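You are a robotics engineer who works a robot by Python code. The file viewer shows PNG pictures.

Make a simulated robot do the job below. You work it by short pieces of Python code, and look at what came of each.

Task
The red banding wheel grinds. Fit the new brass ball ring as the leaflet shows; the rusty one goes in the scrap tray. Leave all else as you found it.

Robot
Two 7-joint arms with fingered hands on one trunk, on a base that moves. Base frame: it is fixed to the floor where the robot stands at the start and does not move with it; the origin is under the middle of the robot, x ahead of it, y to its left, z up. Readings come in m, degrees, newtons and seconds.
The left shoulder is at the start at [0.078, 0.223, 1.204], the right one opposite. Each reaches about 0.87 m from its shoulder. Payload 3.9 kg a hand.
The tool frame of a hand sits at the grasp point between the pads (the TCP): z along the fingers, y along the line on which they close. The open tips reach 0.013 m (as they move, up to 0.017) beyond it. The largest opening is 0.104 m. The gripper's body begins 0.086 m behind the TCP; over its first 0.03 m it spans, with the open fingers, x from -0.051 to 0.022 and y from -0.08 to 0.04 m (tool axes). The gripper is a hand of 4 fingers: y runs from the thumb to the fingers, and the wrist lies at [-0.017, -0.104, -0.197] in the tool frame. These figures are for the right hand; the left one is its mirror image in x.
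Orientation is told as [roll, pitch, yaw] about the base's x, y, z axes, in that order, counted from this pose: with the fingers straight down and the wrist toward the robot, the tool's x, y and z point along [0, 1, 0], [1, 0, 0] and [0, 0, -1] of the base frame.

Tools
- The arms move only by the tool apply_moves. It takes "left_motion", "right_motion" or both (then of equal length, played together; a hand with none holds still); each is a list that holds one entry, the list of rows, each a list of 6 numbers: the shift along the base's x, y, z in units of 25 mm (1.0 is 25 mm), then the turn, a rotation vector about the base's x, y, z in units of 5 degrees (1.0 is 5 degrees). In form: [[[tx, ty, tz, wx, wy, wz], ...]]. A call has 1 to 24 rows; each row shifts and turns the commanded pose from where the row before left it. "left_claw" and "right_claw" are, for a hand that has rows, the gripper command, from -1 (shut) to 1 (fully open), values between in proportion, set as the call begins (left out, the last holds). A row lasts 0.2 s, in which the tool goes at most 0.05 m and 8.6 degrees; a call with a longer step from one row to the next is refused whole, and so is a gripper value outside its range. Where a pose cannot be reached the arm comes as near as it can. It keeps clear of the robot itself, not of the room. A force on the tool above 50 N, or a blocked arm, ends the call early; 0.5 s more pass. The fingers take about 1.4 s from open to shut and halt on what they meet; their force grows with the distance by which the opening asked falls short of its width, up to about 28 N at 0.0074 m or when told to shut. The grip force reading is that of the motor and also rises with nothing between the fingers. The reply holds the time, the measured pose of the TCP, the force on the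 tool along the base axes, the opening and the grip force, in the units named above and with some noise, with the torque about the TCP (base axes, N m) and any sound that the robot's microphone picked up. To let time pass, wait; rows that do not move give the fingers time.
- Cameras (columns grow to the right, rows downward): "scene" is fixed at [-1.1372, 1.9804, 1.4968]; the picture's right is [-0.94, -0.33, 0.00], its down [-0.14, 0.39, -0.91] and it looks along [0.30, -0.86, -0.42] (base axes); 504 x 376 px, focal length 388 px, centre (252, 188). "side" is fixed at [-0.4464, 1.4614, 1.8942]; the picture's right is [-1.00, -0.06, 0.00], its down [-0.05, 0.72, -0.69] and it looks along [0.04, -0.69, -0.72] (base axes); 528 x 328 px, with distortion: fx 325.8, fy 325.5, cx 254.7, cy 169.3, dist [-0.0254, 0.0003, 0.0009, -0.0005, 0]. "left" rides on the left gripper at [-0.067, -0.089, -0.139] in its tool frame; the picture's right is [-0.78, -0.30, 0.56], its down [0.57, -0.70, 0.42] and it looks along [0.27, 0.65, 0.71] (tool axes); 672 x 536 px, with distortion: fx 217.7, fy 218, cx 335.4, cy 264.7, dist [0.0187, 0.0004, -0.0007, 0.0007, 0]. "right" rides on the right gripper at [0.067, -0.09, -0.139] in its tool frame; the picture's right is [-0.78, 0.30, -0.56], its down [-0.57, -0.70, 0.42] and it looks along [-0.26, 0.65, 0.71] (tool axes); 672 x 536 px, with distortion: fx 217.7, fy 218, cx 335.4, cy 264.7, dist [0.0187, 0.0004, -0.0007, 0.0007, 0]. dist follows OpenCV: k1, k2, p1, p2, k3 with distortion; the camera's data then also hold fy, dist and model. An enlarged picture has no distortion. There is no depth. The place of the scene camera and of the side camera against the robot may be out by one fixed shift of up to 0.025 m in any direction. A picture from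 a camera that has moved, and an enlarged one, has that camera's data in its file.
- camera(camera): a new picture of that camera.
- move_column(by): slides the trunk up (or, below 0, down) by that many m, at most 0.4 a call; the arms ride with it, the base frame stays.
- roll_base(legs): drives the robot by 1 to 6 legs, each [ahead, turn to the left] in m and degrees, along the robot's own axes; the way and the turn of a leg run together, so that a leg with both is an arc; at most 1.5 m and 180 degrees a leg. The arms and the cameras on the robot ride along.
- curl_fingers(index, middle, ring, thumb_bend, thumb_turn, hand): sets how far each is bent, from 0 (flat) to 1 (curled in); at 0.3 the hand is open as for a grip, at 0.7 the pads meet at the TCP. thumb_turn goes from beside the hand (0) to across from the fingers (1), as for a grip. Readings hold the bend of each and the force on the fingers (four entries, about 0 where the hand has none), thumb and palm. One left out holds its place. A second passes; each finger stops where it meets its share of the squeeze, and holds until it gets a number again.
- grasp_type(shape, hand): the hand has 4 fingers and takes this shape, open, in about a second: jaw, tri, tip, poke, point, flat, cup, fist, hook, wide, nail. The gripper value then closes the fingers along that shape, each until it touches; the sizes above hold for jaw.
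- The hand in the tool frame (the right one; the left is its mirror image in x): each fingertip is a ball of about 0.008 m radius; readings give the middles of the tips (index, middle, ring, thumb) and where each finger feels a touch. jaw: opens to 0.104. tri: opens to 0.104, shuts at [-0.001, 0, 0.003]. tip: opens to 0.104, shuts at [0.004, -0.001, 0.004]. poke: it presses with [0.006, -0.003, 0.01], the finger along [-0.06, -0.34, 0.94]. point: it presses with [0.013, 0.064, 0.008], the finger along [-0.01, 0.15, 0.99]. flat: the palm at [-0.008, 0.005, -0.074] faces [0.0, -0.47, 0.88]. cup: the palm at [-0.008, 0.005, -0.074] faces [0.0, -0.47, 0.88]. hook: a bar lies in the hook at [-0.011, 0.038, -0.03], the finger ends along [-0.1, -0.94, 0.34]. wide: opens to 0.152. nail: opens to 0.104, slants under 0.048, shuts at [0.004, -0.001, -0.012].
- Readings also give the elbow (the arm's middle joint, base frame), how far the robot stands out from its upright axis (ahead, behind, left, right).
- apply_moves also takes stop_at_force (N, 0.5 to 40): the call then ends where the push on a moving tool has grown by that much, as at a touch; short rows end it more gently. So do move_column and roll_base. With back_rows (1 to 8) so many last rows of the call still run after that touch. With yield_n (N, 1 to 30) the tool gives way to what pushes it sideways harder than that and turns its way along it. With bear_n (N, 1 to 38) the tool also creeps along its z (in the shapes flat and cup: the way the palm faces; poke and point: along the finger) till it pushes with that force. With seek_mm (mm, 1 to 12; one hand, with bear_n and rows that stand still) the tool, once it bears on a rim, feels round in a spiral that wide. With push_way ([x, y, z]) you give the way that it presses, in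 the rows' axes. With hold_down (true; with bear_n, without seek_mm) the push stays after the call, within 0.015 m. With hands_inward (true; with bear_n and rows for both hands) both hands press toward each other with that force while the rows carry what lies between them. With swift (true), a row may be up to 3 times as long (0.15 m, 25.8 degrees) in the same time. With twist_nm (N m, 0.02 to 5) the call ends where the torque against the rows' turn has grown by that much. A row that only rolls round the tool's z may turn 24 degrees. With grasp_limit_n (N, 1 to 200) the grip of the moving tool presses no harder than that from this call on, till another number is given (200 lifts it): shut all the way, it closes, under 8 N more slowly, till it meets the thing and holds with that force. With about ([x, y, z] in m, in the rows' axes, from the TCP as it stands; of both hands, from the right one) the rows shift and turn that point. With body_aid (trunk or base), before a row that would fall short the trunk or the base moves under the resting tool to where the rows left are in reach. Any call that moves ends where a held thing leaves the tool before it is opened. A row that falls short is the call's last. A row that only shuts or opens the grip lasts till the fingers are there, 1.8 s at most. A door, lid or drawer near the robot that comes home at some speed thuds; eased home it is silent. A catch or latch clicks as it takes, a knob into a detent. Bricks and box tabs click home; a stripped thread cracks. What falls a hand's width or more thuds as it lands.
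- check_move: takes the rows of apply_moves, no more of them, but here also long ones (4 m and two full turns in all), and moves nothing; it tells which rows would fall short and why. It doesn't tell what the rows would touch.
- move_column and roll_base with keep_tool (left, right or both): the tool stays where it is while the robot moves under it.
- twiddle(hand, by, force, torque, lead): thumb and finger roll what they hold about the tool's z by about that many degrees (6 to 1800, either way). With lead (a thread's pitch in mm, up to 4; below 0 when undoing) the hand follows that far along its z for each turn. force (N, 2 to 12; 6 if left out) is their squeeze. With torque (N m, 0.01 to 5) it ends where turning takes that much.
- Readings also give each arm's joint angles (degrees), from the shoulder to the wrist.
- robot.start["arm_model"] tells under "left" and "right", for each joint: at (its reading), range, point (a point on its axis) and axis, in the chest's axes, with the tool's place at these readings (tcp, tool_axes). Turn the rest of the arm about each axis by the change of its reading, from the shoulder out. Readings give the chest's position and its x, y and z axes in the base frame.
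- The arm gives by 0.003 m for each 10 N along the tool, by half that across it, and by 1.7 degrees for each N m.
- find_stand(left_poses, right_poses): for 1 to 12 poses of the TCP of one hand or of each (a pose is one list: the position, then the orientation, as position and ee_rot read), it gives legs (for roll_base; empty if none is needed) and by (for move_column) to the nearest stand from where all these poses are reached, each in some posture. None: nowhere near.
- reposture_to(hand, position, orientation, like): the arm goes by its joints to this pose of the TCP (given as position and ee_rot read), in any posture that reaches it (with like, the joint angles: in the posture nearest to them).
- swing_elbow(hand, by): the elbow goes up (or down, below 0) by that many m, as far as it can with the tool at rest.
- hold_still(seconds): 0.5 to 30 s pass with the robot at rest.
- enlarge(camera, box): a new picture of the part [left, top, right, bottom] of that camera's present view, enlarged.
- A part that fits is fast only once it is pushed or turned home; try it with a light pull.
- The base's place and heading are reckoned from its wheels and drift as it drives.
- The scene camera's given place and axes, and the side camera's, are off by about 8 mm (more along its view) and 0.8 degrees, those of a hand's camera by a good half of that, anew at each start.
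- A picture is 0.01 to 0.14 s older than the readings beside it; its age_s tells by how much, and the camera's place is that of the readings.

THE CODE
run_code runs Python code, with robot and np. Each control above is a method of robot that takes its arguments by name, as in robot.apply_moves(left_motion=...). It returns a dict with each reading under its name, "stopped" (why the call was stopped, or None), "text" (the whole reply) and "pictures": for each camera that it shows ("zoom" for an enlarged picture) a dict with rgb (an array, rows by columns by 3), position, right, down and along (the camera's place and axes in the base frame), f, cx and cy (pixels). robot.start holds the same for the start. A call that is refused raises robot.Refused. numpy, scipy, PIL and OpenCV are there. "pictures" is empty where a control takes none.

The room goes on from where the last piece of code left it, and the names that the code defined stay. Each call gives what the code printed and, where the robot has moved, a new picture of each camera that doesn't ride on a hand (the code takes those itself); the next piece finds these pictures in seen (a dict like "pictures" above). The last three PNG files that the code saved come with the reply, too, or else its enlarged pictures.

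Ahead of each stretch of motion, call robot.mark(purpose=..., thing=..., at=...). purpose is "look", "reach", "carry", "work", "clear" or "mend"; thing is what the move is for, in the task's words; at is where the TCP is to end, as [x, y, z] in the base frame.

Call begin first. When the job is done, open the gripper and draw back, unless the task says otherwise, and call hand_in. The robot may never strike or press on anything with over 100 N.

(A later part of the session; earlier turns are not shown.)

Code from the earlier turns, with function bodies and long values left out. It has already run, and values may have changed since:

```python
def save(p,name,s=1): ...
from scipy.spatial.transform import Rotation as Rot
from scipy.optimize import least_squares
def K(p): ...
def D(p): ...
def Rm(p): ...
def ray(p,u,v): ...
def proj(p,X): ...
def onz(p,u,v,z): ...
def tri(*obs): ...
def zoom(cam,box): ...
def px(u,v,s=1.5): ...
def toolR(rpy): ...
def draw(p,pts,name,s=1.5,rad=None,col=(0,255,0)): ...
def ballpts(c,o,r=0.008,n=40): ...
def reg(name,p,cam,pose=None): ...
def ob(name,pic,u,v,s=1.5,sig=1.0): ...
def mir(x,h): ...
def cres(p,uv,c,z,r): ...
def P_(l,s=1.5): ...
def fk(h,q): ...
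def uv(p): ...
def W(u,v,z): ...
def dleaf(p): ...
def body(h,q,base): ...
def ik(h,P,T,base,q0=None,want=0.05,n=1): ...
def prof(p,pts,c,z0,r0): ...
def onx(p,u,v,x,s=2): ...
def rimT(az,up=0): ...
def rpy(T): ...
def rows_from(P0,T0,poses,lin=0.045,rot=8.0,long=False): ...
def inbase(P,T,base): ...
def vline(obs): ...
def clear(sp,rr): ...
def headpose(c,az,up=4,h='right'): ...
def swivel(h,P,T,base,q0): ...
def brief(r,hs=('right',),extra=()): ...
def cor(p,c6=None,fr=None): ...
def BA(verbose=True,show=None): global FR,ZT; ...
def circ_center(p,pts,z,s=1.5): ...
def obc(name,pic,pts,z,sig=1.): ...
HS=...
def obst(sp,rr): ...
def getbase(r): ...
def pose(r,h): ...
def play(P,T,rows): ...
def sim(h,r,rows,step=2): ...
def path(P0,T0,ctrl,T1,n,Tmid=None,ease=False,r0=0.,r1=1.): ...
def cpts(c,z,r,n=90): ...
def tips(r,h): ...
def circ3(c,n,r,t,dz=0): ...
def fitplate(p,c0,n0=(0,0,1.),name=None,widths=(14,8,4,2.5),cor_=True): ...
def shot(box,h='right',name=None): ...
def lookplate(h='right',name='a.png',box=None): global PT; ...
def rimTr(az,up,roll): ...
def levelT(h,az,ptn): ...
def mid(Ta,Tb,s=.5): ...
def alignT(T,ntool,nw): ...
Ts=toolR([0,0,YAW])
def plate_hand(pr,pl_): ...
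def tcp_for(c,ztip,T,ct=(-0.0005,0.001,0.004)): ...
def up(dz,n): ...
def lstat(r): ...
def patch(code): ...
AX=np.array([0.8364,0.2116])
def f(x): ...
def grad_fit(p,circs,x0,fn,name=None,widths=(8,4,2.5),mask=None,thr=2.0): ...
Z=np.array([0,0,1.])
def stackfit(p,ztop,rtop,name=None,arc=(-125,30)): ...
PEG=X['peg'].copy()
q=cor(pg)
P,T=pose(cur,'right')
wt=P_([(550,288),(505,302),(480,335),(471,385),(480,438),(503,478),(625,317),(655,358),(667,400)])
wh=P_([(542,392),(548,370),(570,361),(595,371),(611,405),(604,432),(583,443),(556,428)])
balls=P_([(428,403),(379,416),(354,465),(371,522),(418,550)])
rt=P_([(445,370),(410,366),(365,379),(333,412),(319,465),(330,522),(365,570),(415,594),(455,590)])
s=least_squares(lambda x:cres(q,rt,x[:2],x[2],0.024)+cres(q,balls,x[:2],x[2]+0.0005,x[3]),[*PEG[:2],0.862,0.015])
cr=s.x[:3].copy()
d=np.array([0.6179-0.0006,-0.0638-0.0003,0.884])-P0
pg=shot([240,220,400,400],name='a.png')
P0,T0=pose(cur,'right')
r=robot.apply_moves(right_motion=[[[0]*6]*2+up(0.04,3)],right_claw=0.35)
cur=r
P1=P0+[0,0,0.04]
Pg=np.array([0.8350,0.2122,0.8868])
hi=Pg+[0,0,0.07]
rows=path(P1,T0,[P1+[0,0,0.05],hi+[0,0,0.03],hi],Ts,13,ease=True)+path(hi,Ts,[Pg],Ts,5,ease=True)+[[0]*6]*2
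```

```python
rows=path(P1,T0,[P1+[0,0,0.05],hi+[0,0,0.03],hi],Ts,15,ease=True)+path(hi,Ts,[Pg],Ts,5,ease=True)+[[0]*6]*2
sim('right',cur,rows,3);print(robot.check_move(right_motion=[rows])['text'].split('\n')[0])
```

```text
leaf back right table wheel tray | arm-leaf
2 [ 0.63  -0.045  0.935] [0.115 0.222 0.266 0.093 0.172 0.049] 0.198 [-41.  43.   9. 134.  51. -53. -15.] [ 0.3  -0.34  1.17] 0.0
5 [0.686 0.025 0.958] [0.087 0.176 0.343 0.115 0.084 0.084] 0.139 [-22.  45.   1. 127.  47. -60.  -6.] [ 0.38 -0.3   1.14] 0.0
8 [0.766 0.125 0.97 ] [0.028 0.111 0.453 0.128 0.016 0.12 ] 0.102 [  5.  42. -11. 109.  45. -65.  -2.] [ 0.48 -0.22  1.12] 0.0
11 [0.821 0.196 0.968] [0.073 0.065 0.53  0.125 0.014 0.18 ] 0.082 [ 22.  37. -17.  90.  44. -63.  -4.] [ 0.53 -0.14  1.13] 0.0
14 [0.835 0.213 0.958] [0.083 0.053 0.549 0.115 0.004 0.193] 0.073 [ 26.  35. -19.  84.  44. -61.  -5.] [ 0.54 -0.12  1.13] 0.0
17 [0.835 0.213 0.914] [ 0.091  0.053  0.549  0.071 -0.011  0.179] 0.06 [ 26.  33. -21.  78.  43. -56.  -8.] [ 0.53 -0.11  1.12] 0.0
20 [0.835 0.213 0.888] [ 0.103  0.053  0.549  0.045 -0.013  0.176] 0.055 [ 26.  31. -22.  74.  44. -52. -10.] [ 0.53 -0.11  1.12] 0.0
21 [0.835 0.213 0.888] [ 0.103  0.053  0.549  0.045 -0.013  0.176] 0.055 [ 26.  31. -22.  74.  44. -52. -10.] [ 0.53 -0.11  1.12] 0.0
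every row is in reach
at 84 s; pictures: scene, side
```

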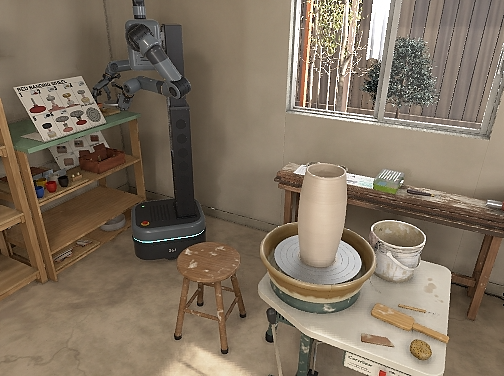

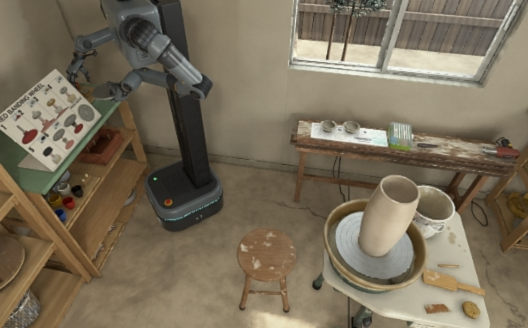

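```python
def minleaf(P0,T0,rows,h='right'):
    return min(obst(np.array([P+T@mir(a,h) for a,b in HS]),np.array([b for a,b in HS]))[0] for P,T in play(P0,T0,rows))
rows=path(P1,T0,[P1+[0.12,0.02,0.04],hi+[0.005,-0.07,0.02],hi],Ts,14,ease=True)+path(hi,Ts,[Pg],Ts,5,ease=True)+[[0]*6]*2
print(minleaf(P1,T0,rows),[ (np.round(np.linalg.norm(P[:2]-AX),3),np.round(P[2],3)) for P,T in play(P1,T0,rows)][8:15])
assert minleaf(P1,T0,rows)>0.05
robot.mark(purpose='reach',thing='rusty ball ring',at=[float(v) for v in Pg])
r=robot.apply_moves(right_motion=[rows]); brief(r); cur=r; lstat(r)
pg=shot([240,220,400,400],name='a.png')
```

```text
0.06689935686439945 [(np.float64(0.098), np.float64(0.964)), (np.float64(0.068), np.float64(0.964)), (np.float64(0.043), np.float64(0.963)), (np.float64(0.024), np.float64(0.962)), (np.float64(0.009), np.float64(0.959)), (np.float64(0.002), np.float64(0.957)), (np.float64(0.002), np.float64(0.946))]
t 88.7 stopped: None
  right position [0.8359, 0.2128, 0.8876]
  right ee_rot [0.3, -0.3, 60.0]
  right force [-0.1, 0.3, 0.0]
  right ft_torque [0.05, 0.0, -0.02]
  right grip_width 0.0716
  right bend [0.43, 0.43, 0.95, 0.42, 0.99]
  right finger forces [0.1, 0.0, 0.0, 0.0, 0.0, 0.1]
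  right fingertips [[0.0107, 0.0423, 0.0034], [-0.011, 0.0431, 0.0046], [-0.0306, -0.006, -0.0542], [-0.0001, -0.044, 0.0031]]
  right joint angles [26.7, 32.7, -23.9, 73.2, 45.5, -50.9, -8.6]
  right elbow [0.5305, -0.1096, 1.1267]
  base [0.1336, 0.0459, 35.8] [0.1372, 0.0443, 1.3328]
  + left_mean force [-0.07, -0.13, -0.03]
  + left_touch [[-0.011, 0.0318, 0.006], [0.0102, 0.0285, 0.0047], None, [-0.0084, 0.0221, -0.0158]]
  + right_mean force [0.16, 0.29, -0.13]
  + right joints allow a turn about the tool's z of [120.0, -50.0]
  left [-0.0101, 0.0368, 0.0045] [-0.0098, 0.0173, -0.0164] [21.1, 8.8, 0.0, 0.0, 23.4, 0.1]
at 89 s; pictures: scene, side, a.png
```

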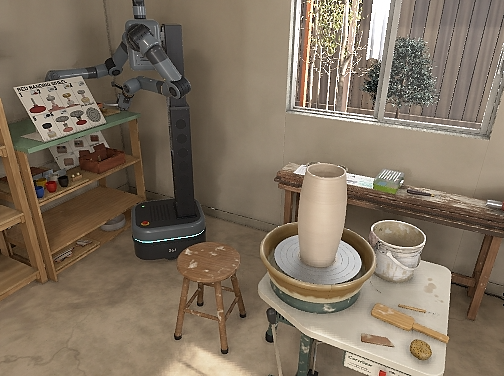

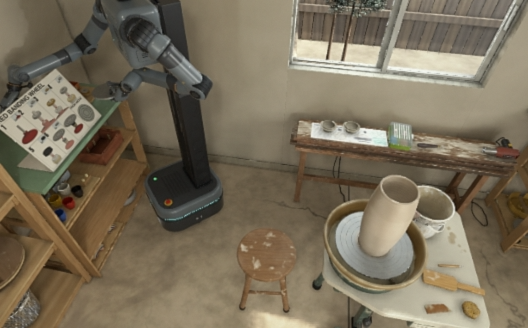

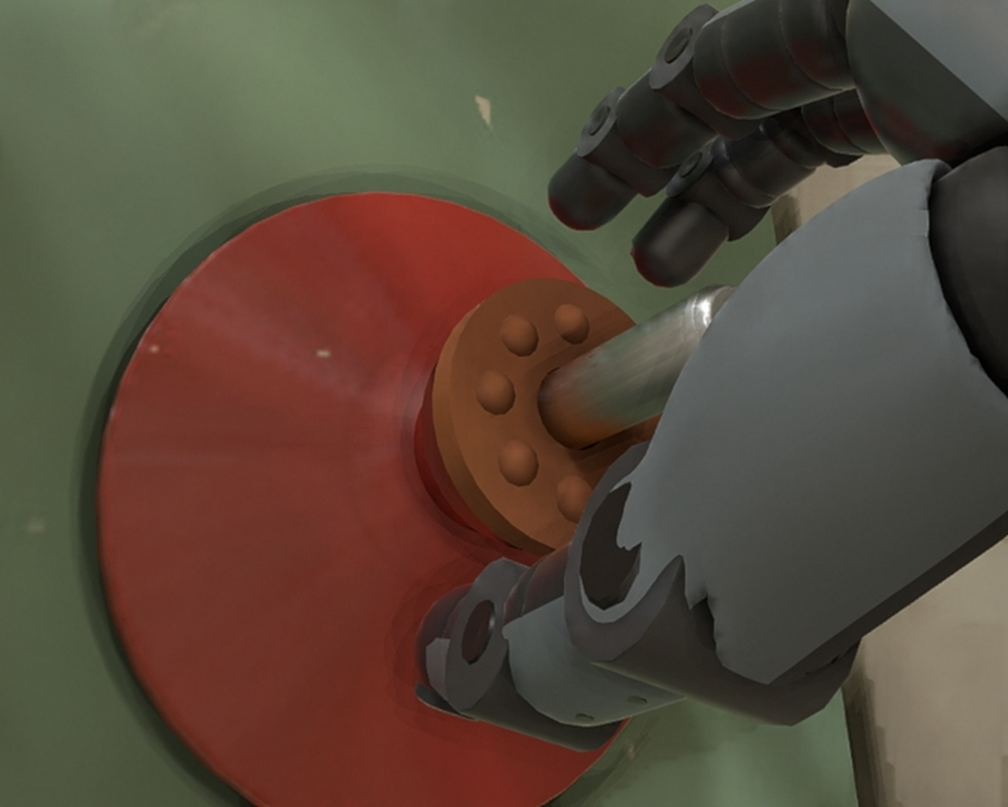

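```python
q=cor(pg);P,T=pose(cur,'right')
rt=P_([(550,278),(595,291),(630,320),(500,292),(465,330),(449,385),(456,445),(483,500),(520,533),(555,549)])
rb=P_([(440,360),(433,405),(442,460),(470,512),(505,542)])
s=least_squares(lambda x:cres(q,rt,x[:2],x[2],0.024)+cres(q,rb,x[:2],x[3],0.024),[*AX,0.886,0.88]);print(s.x,np.round(s.fun,1),T.T@(s.x[:3]-P))
x=stackfit(pg,s.x[2],0.024,'a.png')
```

```text
[0.8367 0.2119 0.8869 0.8812] [ 1.1  1.  -0.7 -0.6 -1.  -0.   0.7  1.5 -0.1 -1.3 -0.6 -0.4  0.1  0.8
 -0.2] [-0.0011 -0.0004  0.0007]
fit [0.8372 0.2127 0.8861 0.8373 0.2127 0.8306] n 103 / 110 mad 0.23
 part top in tool [-0.0012  0.0005  0.0015]  foot in tool [-0.0016  0.0003  0.057 ]
at 89 s; pictures: a.png
```

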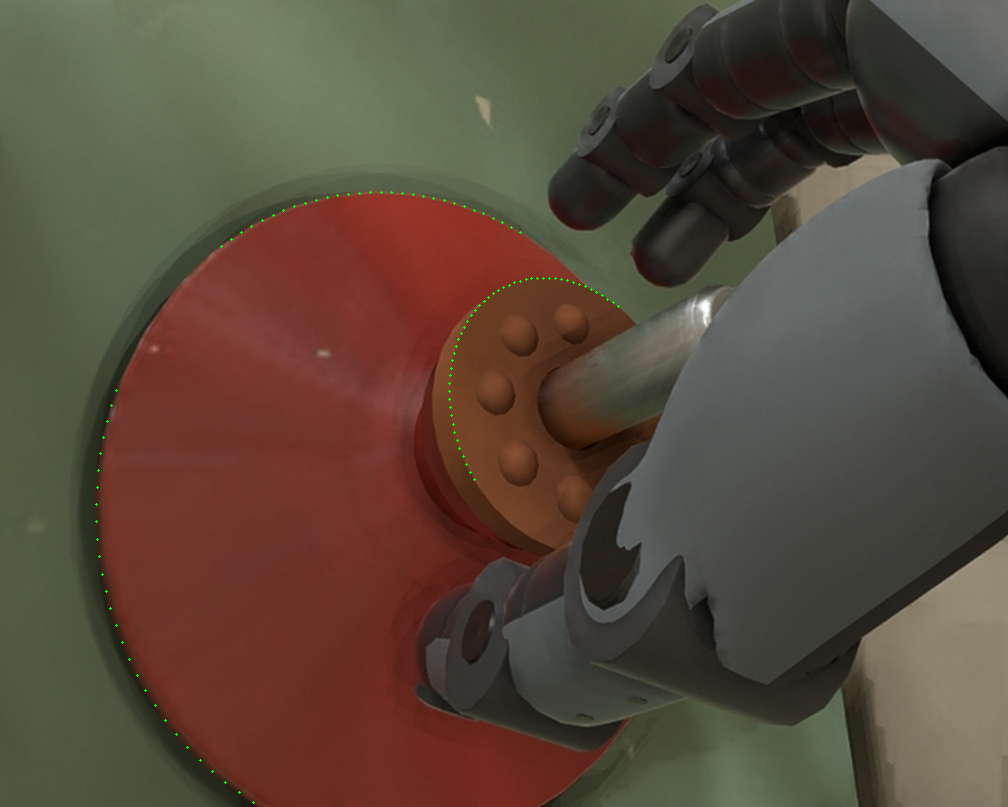

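```python
r=robot.apply_moves(right_motion=[[[0,0,-0.04,0,0,0]]],right_claw=-1,grasp_limit_n=12);cur=r
if r['right_finger forces'][4]<6: r=robot.apply_moves(right_motion=[[[0]*6]*3],right_claw=-1)
brief(r); cur=r;RING_GRIP=pose(cur,'right')
assert r['right_finger forces'][4]>8
robot.mark(purpose='carry',thing='rusty ball ring',at=[0.745,-0.08,0.858])
r=robot.apply_moves(right_motion=[up(0.032,4)]); brief(r); cur=r
pg=shot([240,220,400,400],name='a.png');RING_PIC=pg
```

```text
t 90.5 stopped: None
  right position [0.8365, 0.2133, 0.8857]
  right ee_rot [0.3, -0.3, 60.0]
  right force [0.2, -0.7, 0.3]
  right ft_torque [0.01, -0.02, -0.03]
  right grip_width 0.0399
  right bend [0.55, 0.56, 0.97, 0.55, 1.0]
  right finger forces [4.7, 4.1, 0.0, 0.1, 8.7, 0.0]
  right fingertips [[0.0093, 0.0276, 0.0036], [-0.0104, 0.0265, 0.004], [-0.0303, -0.007, -0.0567], [0.0005, -0.0311, 0.003]]
  right joint angles [26.6, 32.7, -23.9, 73.2, 45.5, -50.7, -8.7]
  right elbow [0.531, -0.1113, 1.1253]
  base [0.1336, 0.0459, 35.8] [0.1373, 0.0441, 1.3327]
  + left_mean force [-0.15, 0.06, -0.07]
  + left_touch [[-0.0109, 0.0324, 0.0051], [0.0102, 0.0278, 0.0057], None, [-0.0091, 0.0221, -0.0162]]
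  + right_mean force [0.23, 0.11, 0.05]
  + right_touch [[0.0083, 0.0211, 0.0038], [-0.0089, 0.021, 0.0031], None, [0.0012, -0.0248, 0.003]]
  + right joints allow a turn about the tool's z of [120.0, -50.0]
t 91.7 stopped: None
  right position [0.8344, 0.2131, 0.9184]
  right ee_rot [0.2, -0.4, 60.0]
  right force [2.8, 0.6, -1.5]
  right ft_torque [0.01, -0.01, 0.01]
  right grip_width 0.0384
  right bend [0.56, 0.56, 1.0, 0.55, 1.0]
  right finger forces [6.5, 6.8, 0.1, 0.1, 10.8, 0.0]
  right fingertips [[0.0082, 0.0273, 0.0035], [-0.0104, 0.0265, 0.004], [-0.0299, -0.0048, -0.0632], [-0.0006, -0.0308, 0.003]]
  right joint angles [26.2, 34.6, -22.6, 78.5, 45.3, -54.8, -6.3]
  right elbow [0.5333, -0.1212, 1.1283]
  base [0.1336, 0.0459, 35.8] [0.1375, 0.0442, 1.3328]
  + left_touch [[-0.0117, 0.0325, 0.0057], [0.0099, 0.0279, 0.0047], None, [-0.0088, 0.0216, -0.0155]]
  + right_touch [[0.0081, 0.0214, 0.004], [-0.0091, 0.0206, 0.0039], None, [-0.0001, -0.0256, 0.002]]
  + right joints allow a turn about the tool's z of [130.0, -50.0]
at 92 s; pictures: scene, side, a.png
```

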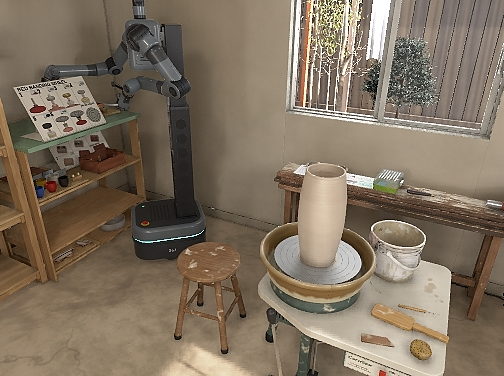

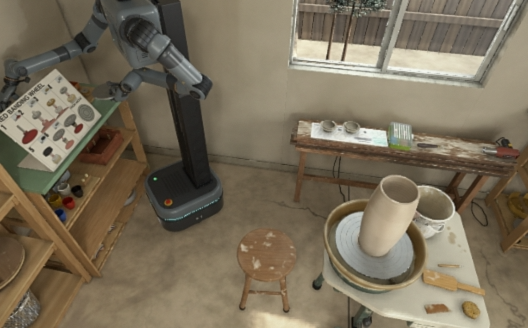

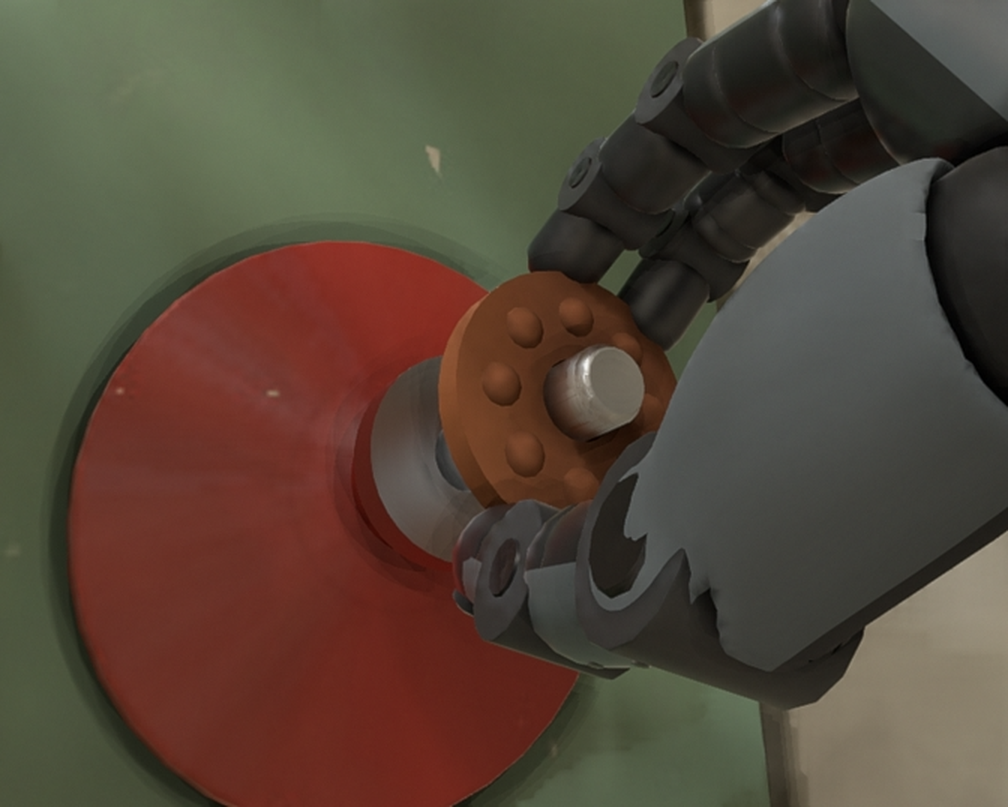

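```python
P0,T0=pose(cur,'right')
TRAY=np.array([0.746,-0.081,0.0])+0.003*Ts[:,1]
Pt=np.array([TRAY[0],TRAY[1],0.885])
P1=P0+[0,0,0.03]
rows=up(0.03,3)+path(P1,T0,[P1+[0,-0.05,0.02],Pt+[0.0,0.0,0.08],Pt],Ts,14,ease=True)
print(minleaf(P0,T0,rows));assert minleaf(P0,T0,rows)>0.05
r=robot.apply_moves(right_motion=[rows]); cur=r;print(r['right_position'],r['stopped'],r['right_finger forces'],r['right_elbow'])
pg=shot([180,170,440,430],name='a.png')
```

```text
0.07450561157190039
[0.7471, -0.0791, 0.8861] None [6.8, 5.4, 0.0, 0.0, 11.6, 0.0] [0.3922, -0.3154, 1.1507]
at 95 s; pictures: scene, side, a.png
```

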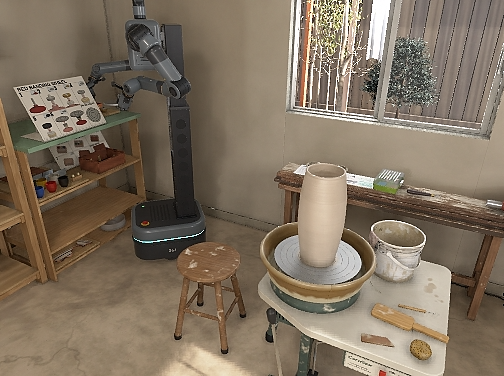

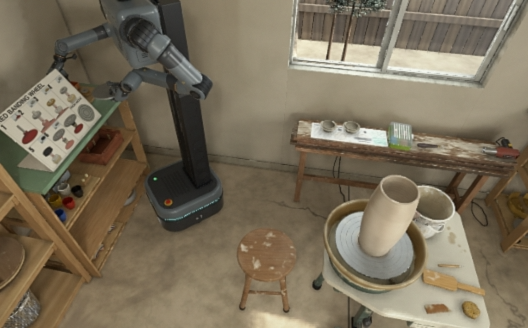

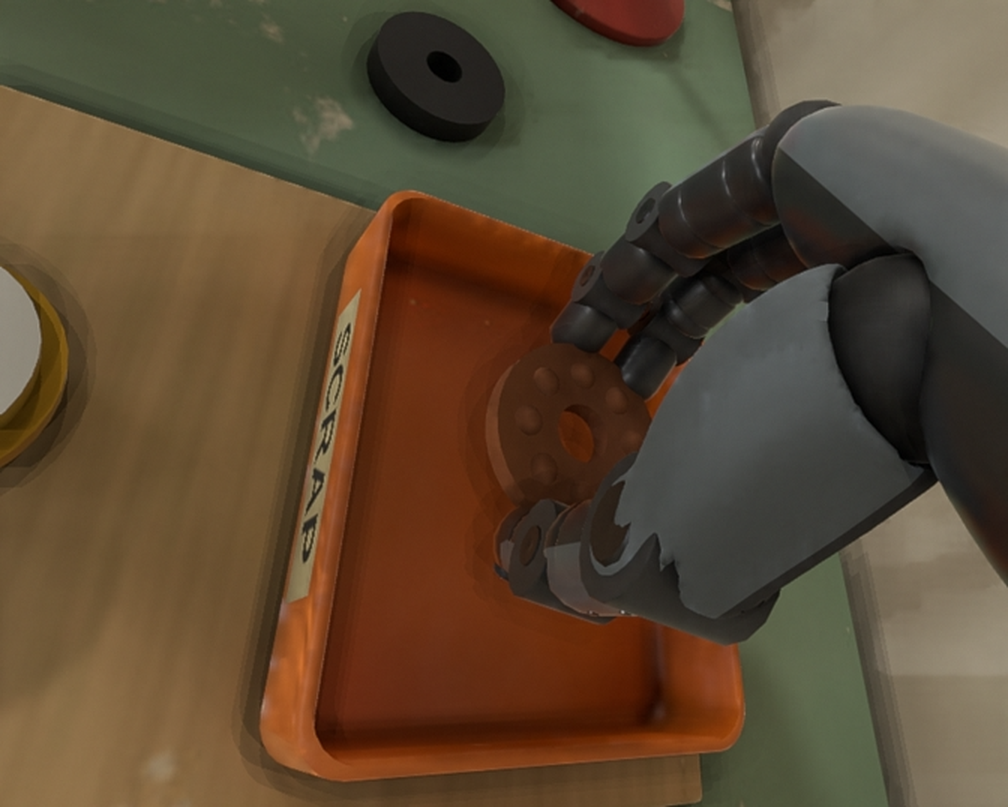

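```python
r=robot.apply_moves(right_motion=[up(-0.032,7)],stop_at_force=2); cur=r;print(r['right_position'],r['stopped'],r['right_finger forces'])
P0,T0=pose(cur,'right');assert P0[2]<0.864
robot.mark(purpose='clear',thing='rusty ball ring',at=[float(P0[0]),float(P0[1]),0.905])
r=robot.apply_moves(right_motion=[[[0]*6]*2+up(0.905-P0[2],3)],right_claw=0.05);cur=r;print(r['right_position'],r['stopped'])
pt=shot([180,170,440,430],name='a.png')
P1=np.array([P0[0],P0[1],0.905])
Pg=np.array([0.6181,-0.0612,0.8622]);hi=Pg+[0,0,0.04]
rows=path(P1,T0,[P1+[0,0,0.025],hi+[0,0,0.03],hi],Ts,8,ease=True)+path(hi,Ts,[Pg],Ts,4,ease=True)+[[0]*6]*2
robot.mark(purpose='reach',thing='new brass ball ring',at=[float(v) for v in Pg])
r=robot.apply_moves(right_motion=[rows],right_claw=0.35); brief(r); cur=r; lstat(r)
pg=shot([240,220,400,400],name='b.png')
```

```text
[0.7477, -0.0787, 0.8599] stopped in row 7 (right hand): the force on the tool changed by as much as was asked; the commanded pose now lies on the row's line, as far along as the tool got [6.3, 5.7, 0.0, 0.1, 11.3, 0.1]
[0.7471, -0.0792, 0.904] None
t 102.9 stopped: None
  right position [0.6185, -0.0606, 0.8611]
  right ee_rot [0.1, 0.2, 59.9]
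  right force [-0.3, 0.3, 0.0]
  right ft_torque [0.0, 0.0, 0.03]
  right grip_width 0.0712
  right bend [0.43, 0.43, 0.95, 0.42, 0.99]
  right finger forces [0.0, 0.0, 0.0, 0.1, 0.0, 0.1]
  right fingertips [[0.0109, 0.0431, 0.0039], [-0.0113, 0.0428, 0.0039], [-0.0303, -0.0071, -0.0542], [-0.0006, -0.044, 0.0032]]
  right joint angles [-40.5, 40.4, 1.9, 124.2, 49.4, -44.2, -22.1]
  right elbow [0.2929, -0.3342, 1.1588]
  base [0.1336, 0.0458, 35.8] [0.1371, 0.044, 1.3326]
  + left_mean force [-0.23, -0.15, 0.0]
  + left_touch [[-0.0116, 0.0318, 0.0067], [0.0103, 0.0273, 0.0056], None, [-0.0093, 0.0225, -0.0157]]
  + right_mean force [-0.34, 0.08, 0.07]
  + right joints allow a turn about the tool's z of [50.0, -210.0]
  left [-0.0101, 0.0368, 0.0045] [-0.0098, 0.0173, -0.0164] [21.2, 8.9, 0.0, 0.1, 23.7, 0.0]
at 103 s; pictures: scene, side, a.png, b.png
```

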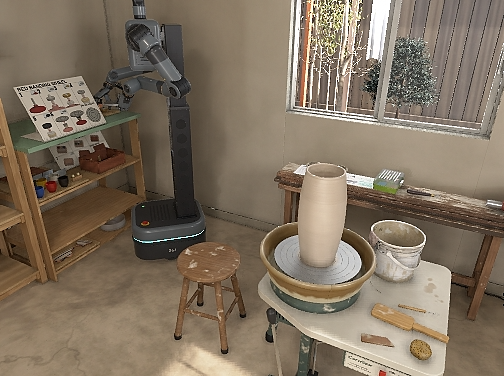

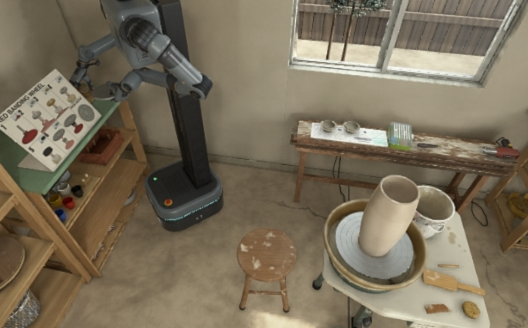

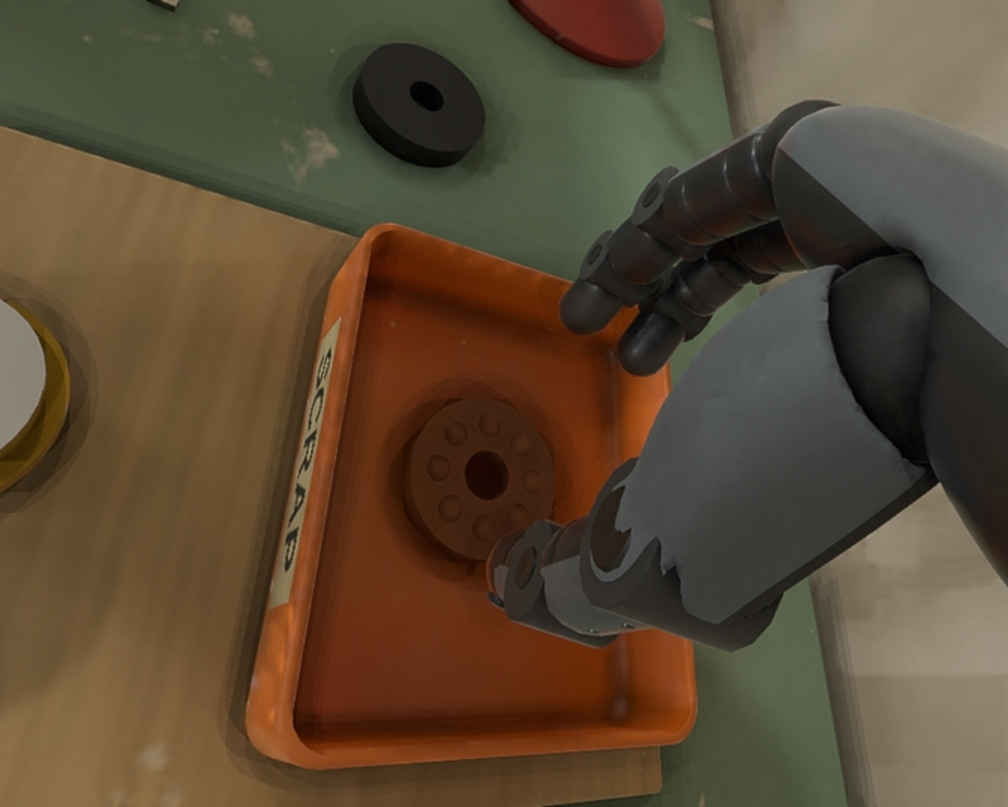

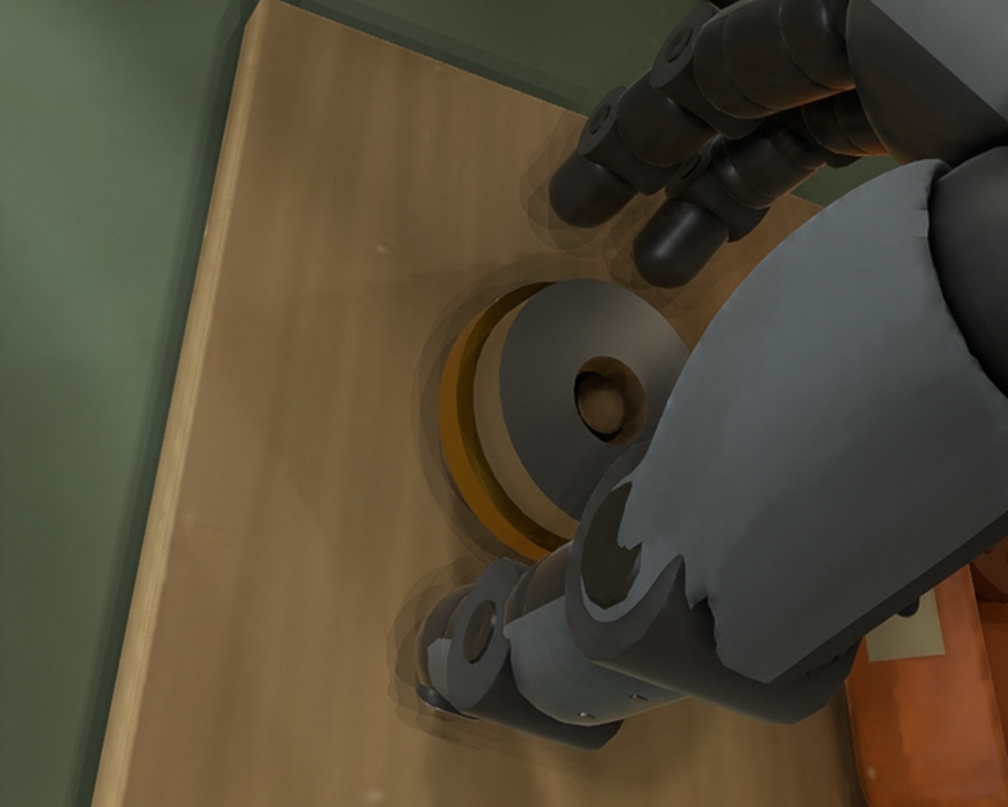

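```python
q=cor(pg);P,T=pose(cur,'right')
rt=P_([(545,283),(505,297),(473,335),(457,390),(464,450),(492,505),(525,538),(552,551)])
rb=P_([(448,360),(440,410),(449,465),(477,518),(510,550)])
wt=P_([(585,279),(630,290),(670,325),(688,352),(540,292),(512,325),(499,375),(508,435),(535,485),(575,518)])
wb=P_([(484,345),(474,395),(486,455),(520,508),(560,537)])
s=least_squares(lambda x:cres(q,rt,x[:2],x[2],0.024)+cres(q,rb,x[:2],x[3],0.024)+cres(q,wt,x[4:6],x[6],0.021)+cres(q,wb,x[4:6],x[7],0.021)+[(x[7]-x[2]-0.0012)/0.0002],[*PEG[:2],0.862,0.856,*PEG[:2],0.871,0.863]);print(s.x,np.round(s.fun,1))
print('ring',T.T@(s.x[:3]-P),'washer',T.T@(s.x[4:7]-P))
```

```text
[ 0.6184 -0.0637  0.8624  0.8562  0.6177 -0.0637  0.8717  0.8637] [-0.1 -0.1 -0.8  0.4  0.9  0.6  0.1 -1.9 -0.1 -0.5 -0.3  0.2  0.8 -0.
  1.   0.  -0.3 -0.1 -0.3  0.2  0.5  0.7 -0.7  0.2 -0.3 -0.6 -0.2  0.9
  0.1]
ring [-0.0015 -0.0027 -0.0013] washer [-0.0008 -0.0031 -0.0106]
at 103 s; pictures: none, as the robot has not moved
```

```python
d=T@np.array([-0.0003,-0.002,-0.0006])/0.025
r=robot.apply_moves(right_motion=[[[*map(float,d),0,0,0]]],right_claw=-1,grasp_limit_n=14); brief(r); cur=r
assert r['right_finger forces'][4]>6
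robot.mark(purpose='carry',thing='new brass ball ring',at=[0.8355,0.2128,0.886])
r=robot.apply_moves(right_motion=[up(0.008,2)+up(0.018,3)]); brief(r); cur=r
pg=shot([240,220,400,400],name='a.png')
```

```text
t 103.6 stopped: None
  right position [0.6169, -0.0624, 0.8614]
  right ee_rot [0.1, 0.2, 59.9]
  right force [0.7, -0.6, 0.2]
  right ft_torque [0.03, 0.03, 0.0]
  right grip_width 0.0601
  right bend [0.48, 0.49, 0.95, 0.45, 1.0]
  right finger forces [0.0, 0.0, 0.0, 0.1, 0.1, 0.0]
  right fingertips [[0.0099, 0.036, 0.0042], [-0.011, 0.0367, 0.0034], [-0.0303, -0.0071, -0.0542], [0.0004, -0.0395, 0.0031]]
  right joint angles [-40.9, 40.5, 2.1, 124.4, 49.6, -44.1, -22.3]
  right elbow [0.2919, -0.3337, 1.1628]
  base [0.1336, 0.0459, 35.8] [0.137, 0.044, 1.3326]
  + left_touch [[-0.0114, 0.0318, 0.0064], [0.0101, 0.0281, 0.0048], None, [-0.0082, 0.0222, -0.0159]]
  + right joints allow a turn about the tool's z of [50.0, -210.0]
Traceback (most recent call last):
  File "code82", line 4, in <module>
    assert r['right_finger forces'][4]>6
           ^^^^^^^^^^^^^^^^^^^^^^^^^^^^^
AssertionError
at 104 s; pictures: scene, side
```

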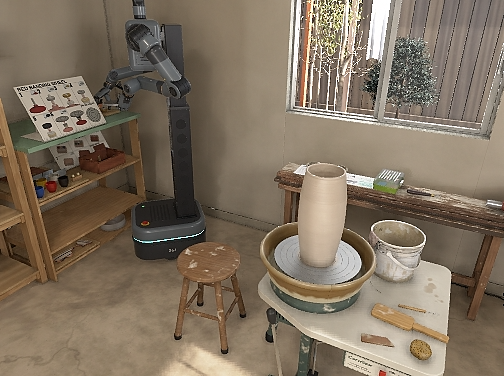

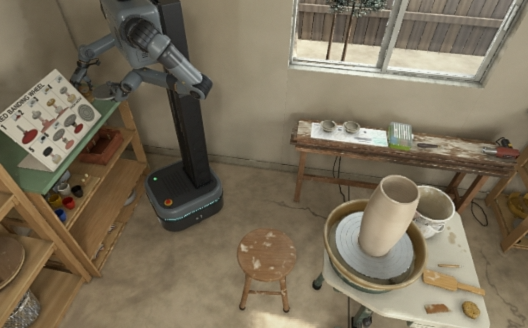

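```python
r=robot.apply_moves(right_motion=[[[0]*6]*3],right_claw=-1); brief(r); cur=r
assert r['right_finger forces'][4]>6
robot.mark(purpose='carry',thing='new brass ball ring',at=[0.8355,0.2128,0.886])
r=robot.apply_moves(right_motion=[up(0.008,2)+up(0.018,3)]); brief(r); cur=r
pg=shot([240,220,400,400],name='a.png')
```

```text
t 105.2 stopped: None
  right position [0.6168, -0.0624, 0.861]
  right ee_rot [0.1, 0.2, 59.9]
  right force [-0.9, -0.2, 0.3]
  right ft_torque [0.01, -0.01, 0.02]
  right grip_width 0.0389
  right bend [0.57, 0.57, 0.99, 0.56, 1.0]
  right finger forces [7.2, 7.0, 0.0, 0.0, 13.2, 0.1]
  right fingertips [[0.0093, 0.0257, 0.0043], [-0.0107, 0.0252, 0.003], [-0.03, -0.0058, -0.0606], [0.0004, -0.0313, 0.0019]]
  right joint angles [-40.9, 40.5, 2.1, 124.3, 49.6, -44.0, -22.3]
  right elbow [0.2919, -0.3337, 1.1628]
  base [0.1336, 0.0459, 35.8] [0.1372, 0.044, 1.3326]
  + left_mean force [0.19, 0.17, -0.07]
  + left_touch [[-0.011, 0.0315, 0.0059], [0.0098, 0.028, 0.0048], None, [-0.0095, 0.0222, -0.0156]]
  + right_mean force [0.22, -0.06, 0.25]
  + right_touch [[0.0064, 0.0209, 0.004], [-0.0087, 0.0215, 0.0025], None, [-0.0008, -0.0252, 0.0035]]
  + right joints allow a turn about the tool's z of [50.0, -210.0]
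t 106.7 stopped: None
  right position [0.6175, -0.0621, 0.8862]
  right ee_rot [0.1, 0.2, 59.9]
  right force [0.5, -0.3, -1.1]
  right ft_torque [0.01, -0.01, 0.0]
  right grip_width 0.0389
  right bend [0.57, 0.57, 1.0, 0.56, 1.0]
  right finger forces [7.1, 7.2, 0.0, 0.0, 13.4, 0.0]
  right fingertips [[0.0093, 0.0257, 0.0043], [-0.0107, 0.0252, 0.003], [-0.0305, -0.0055, -0.0641], [0.0004, -0.0313, 0.0019]]
  right joint angles [-42.6, 41.8, 4.9, 128.3, 50.6, -46.2, -20.4]
  right elbow [0.2896, -0.3414, 1.1688]
  base [0.1336, 0.0459, 35.8] [0.1372, 0.044, 1.3326]
  + left_touch [[-0.0106, 0.0324, 0.0056], [0.0103, 0.0273, 0.0046], None, [-0.0088, 0.0215, -0.016]]
  + right_touch [[0.006, 0.0217, 0.0032], [-0.0089, 0.0211, 0.0029], None, [-0.0005, -0.0245, 0.0031]]
  + right joints allow a turn about the tool's z of [60.0, -210.0]
at 107 s; pictures: scene, side, a.png
```

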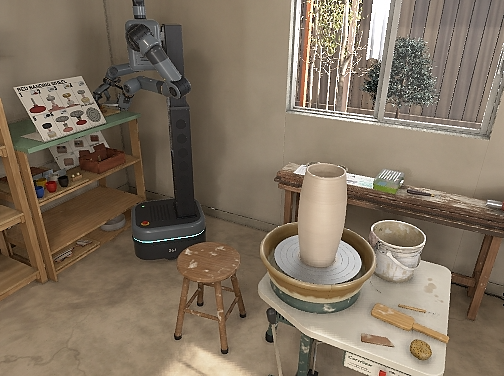

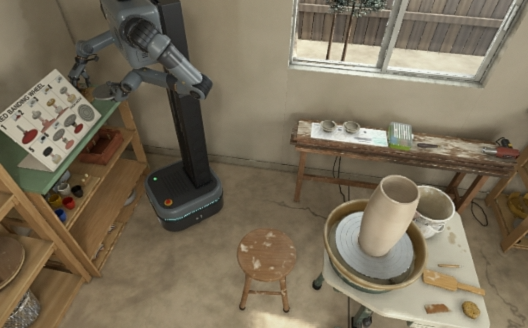

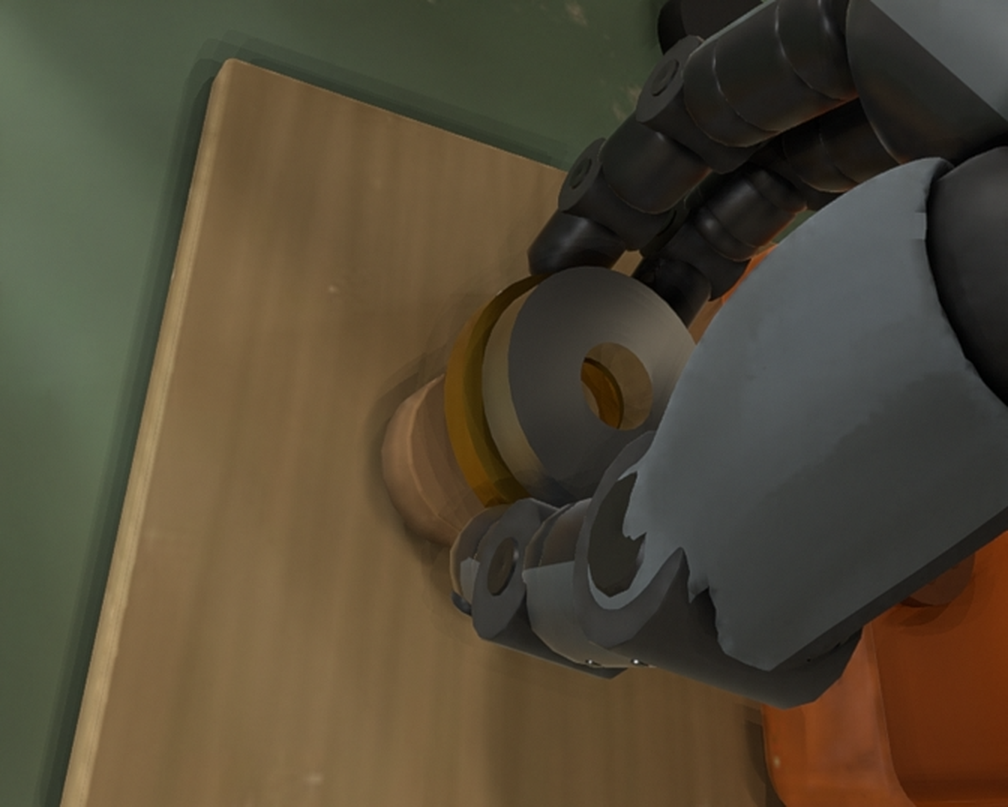

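```python
P0,T0=pose(cur,'right')
hi=np.array([0.8355,0.2128,0.975])
def path2(P0,T0,ctrl,T1,n):
    pts=np.array([P0]+list(ctrl),float);from math import comb
    m=len(pts)-1;w=Rot.from_matrix(T1@T0.T).as_rotvec();rows=[];Pp,Tp=np.array(P0),T0
    for i in range(1,n+1):
        s=i/n;s=3*s*s-2*s**3
        P=sum(comb(m,k)*s**k*(1-s)**(m-k)*pts[k] for k in range(m+1));T=Rot.from_rotvec(w*s).as_matrix()@T0
        rows.append([float(v) for v in np.r_[(P-Pp)/0.025,np.degrees(Rot.from_matrix(T@Tp.T).as_rotvec())/5]]);Pp,Tp=P,T
    return rows
rows=path2(P0,T0,[P0+[0.03,0.0,0.07],[0.80,-0.01,0.98],hi+[0.005,-0.07,0.005],hi],Ts,22)+[[0]*6]*2
print(minleaf(P0,T0,rows),min(obst(np.array([P+T@np.array([0,0.03,0.004])]),np.array([0.03]))[5] for P,T in play(P0,T0,rows)[3:]))
r=robot.apply_moves(right_motion=[rows]); brief(r); cur=r; lstat(r)
pg=shot([240,220,400,400],name='a.png')
```

```text
0.07974247377057721 0.02558570337598328
t 111.7 stopped: None
  right position [0.8347, 0.2118, 0.9756]
  right ee_rot [-0.2, -0.1, 60.0]
  right force [-1.0, 0.1, -0.9]
  right ft_torque [-0.03, -0.01, -0.03]
  right grip_width 0.0387
  right bend [0.57, 0.57, 1.0, 0.56, 1.0]
  right finger forces [7.2, 7.3, 0.0, 0.0, 13.3, 0.0]
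  right fingertips [[0.0093, 0.0257, 0.0043], [-0.0103, 0.0256, 0.0031], [-0.0305, -0.0055, -0.0641], [0.0004, -0.0313, 0.0019]]
  right joint angles [27.7, 38.5, -21.3, 85.7, 46.7, -61.5, -2.4]
  right elbow [0.5465, -0.1323, 1.1439]
  base [0.1336, 0.0459, 35.8] [0.1353, 0.0431, 1.3329]
  + left_mean force [0.38, 0.12, 0.18]
  + left_touch [[-0.0104, 0.0322, 0.0062], [0.0099, 0.0278, 0.006], None, [-0.0092, 0.0216, -0.0155]]
  + right_mean force [0.37, 0.36, -1.62]
  + right_touch [[0.0058, 0.0216, 0.0037], [-0.0088, 0.021, 0.0036], None, [0.0001, -0.0252, 0.0029]]
  + right joints allow a turn about the tool's z of [140.0, -70.0]
  left [-0.0101, 0.0368, 0.0045] [-0.0098, 0.0173, -0.0164] [21.4, 8.8, 0.0, 0.0, 23.7, 0.0]
at 112 s; pictures: scene, side, a.png
```

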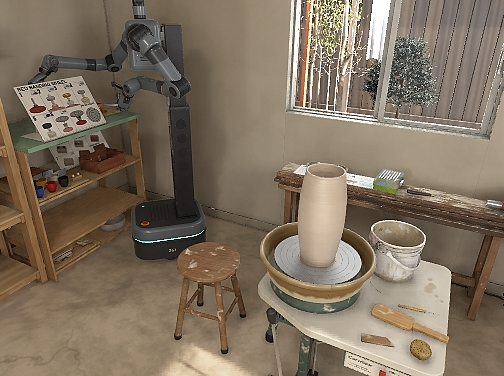

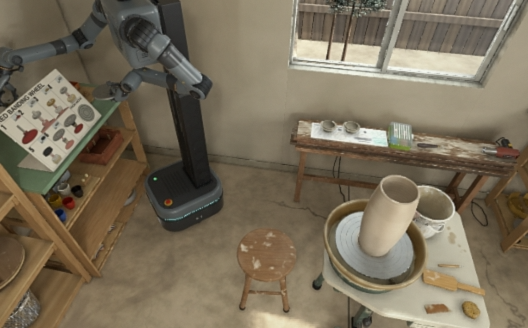

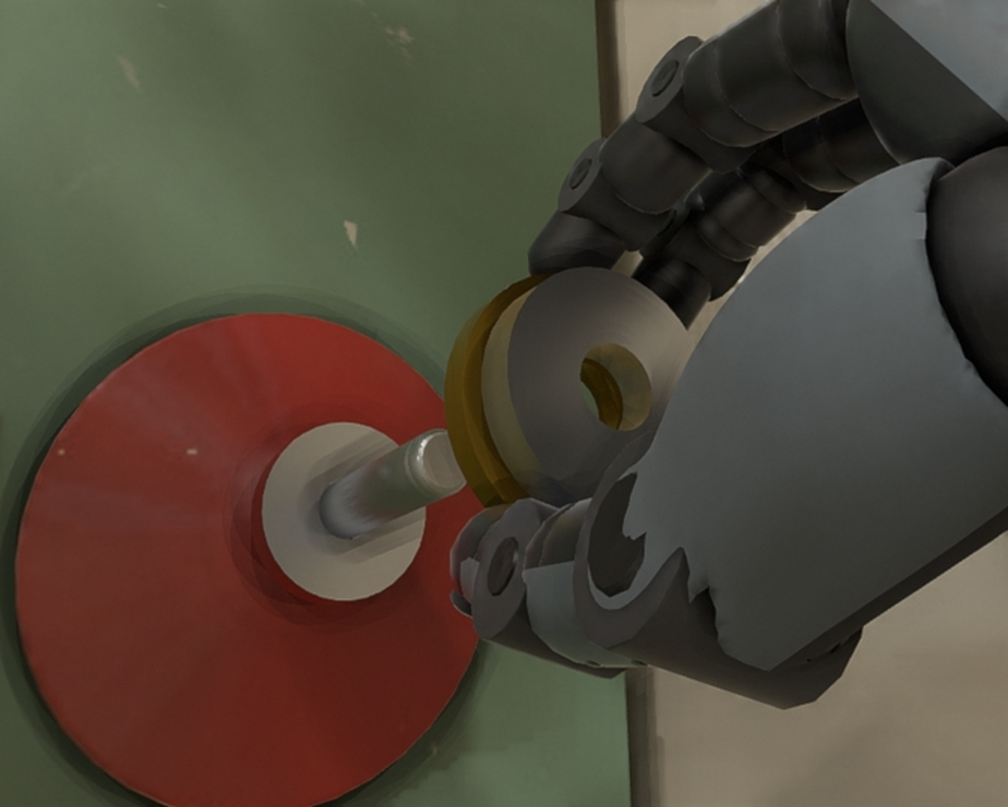

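```python
q=cor(pg);P,T=pose(cur,'right')
rt=P_([(540,275),(508,290),(478,325),(463,380),(469,440),(497,497)])
rb=P_([(453,355),(444,400),(453,455),(478,502)])
wt=P_([(590,266),(635,277),(672,308),(693,343),(548,278),(520,312),(508,362),(516,420),(543,472),(575,498)])
wh=P_([(581,374),(588,351),(610,343),(635,354),(651,388),(645,418),(625,430),(597,414)])
wb=P_([(492,335),(482,385),(493,443),(525,493)])
s=least_squares(lambda x:cres(q,rt,x[:2],x[2],0.024)+cres(q,rb,x[:2],x[2]-0.006,0.024)+cres(q,wt,x[3:5],x[2]+0.0093,0.021)+cres(q,wh,x[3:5],x[2]+0.0093,x[5])+cres(q,wb,x[3:5],x[2]+0.0013,0.021),[*P[:2],0.976,*P[:2],0.007]);print(s.x,np.round(s.fun,1))
cr=s.x[:3].copy();cw=np.r_[s.x[3:5],s.x[2]+0.0093]
print('ring',T.T@(cr-P),'washer',T.T@(cw-P))
w1t=P_([(345,422),(385,434),(425,510),(415,565),(380,594),(345,601),(300,584),(272,548),(262,505),(275,460),(305,432)])
st_=P_([(440,433),(424,442),(420,462),(428,482),(447,490),(462,483)])
sr=P_([(326,489),(319,505),(323,524),(337,536),(352,539)])
s=least_squares(lambda x:cres(q,w1t,x[:2],x[2],0.021),[*AX,0.879]);print('washer1',s.x,np.round(s.fun,1));c1=s.x.copy()
print('shaft root',least_squares(lambda x:cres(q,sr,x[:2],c1[2],0.0068),c1[:2]).x)
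for z in(0.928,0.929,0.930): print('shaft top',z,least_squares(lambda x:cres(q,st_,x[:2],z,x[2]),[*c1[:2],0.006]).x)
circs=[np.linspace(-115,-45,30),np.linspace(-15,90,30)]
x=grad_fit(pg,circs,[*AX,0.831],lambda x:[(np.array([x[0],x[1],x[2]+0.006]),Z,0.065),(np.array([x[0],x[1],x[2]+0.001]),Z,0.0652)])
q2=cor(RING_PIC);P2,T2=pose(RING_PIC['rd'],'right')
s=least_squares(lambda x:cres(q2,P_([(550,271),(505,284),(472,320),(457,375),(464,435),(490,490),(610,292),(670,358)]),x[:2],x[2],0.024),[*AX,0.919]);print('rusty on shaft',s.x,T2.T@(s.x-P2),P2)
```

```text
[0.838  0.2104 0.9778 0.8378 0.2114 0.0072] [ 1.1 -0.  -0.5 -0.3  0.6  0.8 -0.9  0.2  0.2 -0.5  0.1  1.2  0.4 -1.5
 -0.3 -1.1 -0.8  0.5  1.8 -0.3  0.1  1.2  0.3  0.7 -0.4 -0.8  0.  -1.1
 -1.5 -0.7  0.4  1. ]
ring [-0.0036  0.0005 -0.0022] washer [-0.0029  0.0012 -0.0115]
washer1 [0.8368 0.2124 0.8796] [-0.3 -0.6 -1.7  2.   0.7 -0.  -1.2 -1.2  0.6  1.3  0.4]
shaft root [0.836  0.2121]
shaft top 0.928 [0.8373 0.2126 0.0058]
shaft top 0.929 [0.8367 0.2124 0.0058]
shaft top 0.93 [0.8362 0.2122 0.0058]
fit [0.8378 0.213  0.829 ] n 53 / 60 mad 0.23
rusty on shaft [0.8358 0.2131 0.92  ] [-0.0012  0.0007 -0.0016] [0.8344 0.2131 0.9184]
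at 112 s; pictures: none, as the robot has not moved
```

```python
P0,T0=pose(cur,'right')
d=np.array([-0.0014,0.0019,0.940-P0[2]])
r=robot.apply_moves(right_motion=[[[*map(float,d*k/0.025),0,0,0] for k in(.2,.3,.3,.2)]+[[0]*6]*2]);cur=r;print(r['right_position'],r['right_mean force'])
pg=shot([240,220,400,400]);P,T=pose(cur,'right')
x=grad_fit(pg,circs,[*AX,0.831],lambda x:[(np.array([x[0],x[1],x[2]+0.006]),Z,0.065),(np.array([x[0],x[1],x[2]+0.001]),Z,0.0652)],'a.png')
print('ring now',P+T@np.array([-0.0033,0.0008,-0.002]))
```

```text
[0.8333, 0.2153, 0.9399] [-0.11, 0.0, -1.11]
fit [0.8376 0.2127 0.8296] n 51 / 60 mad 0.25
ring now [0.8366 0.2143 0.9419]
at 113 s; pictures: scene, side, a.png
```

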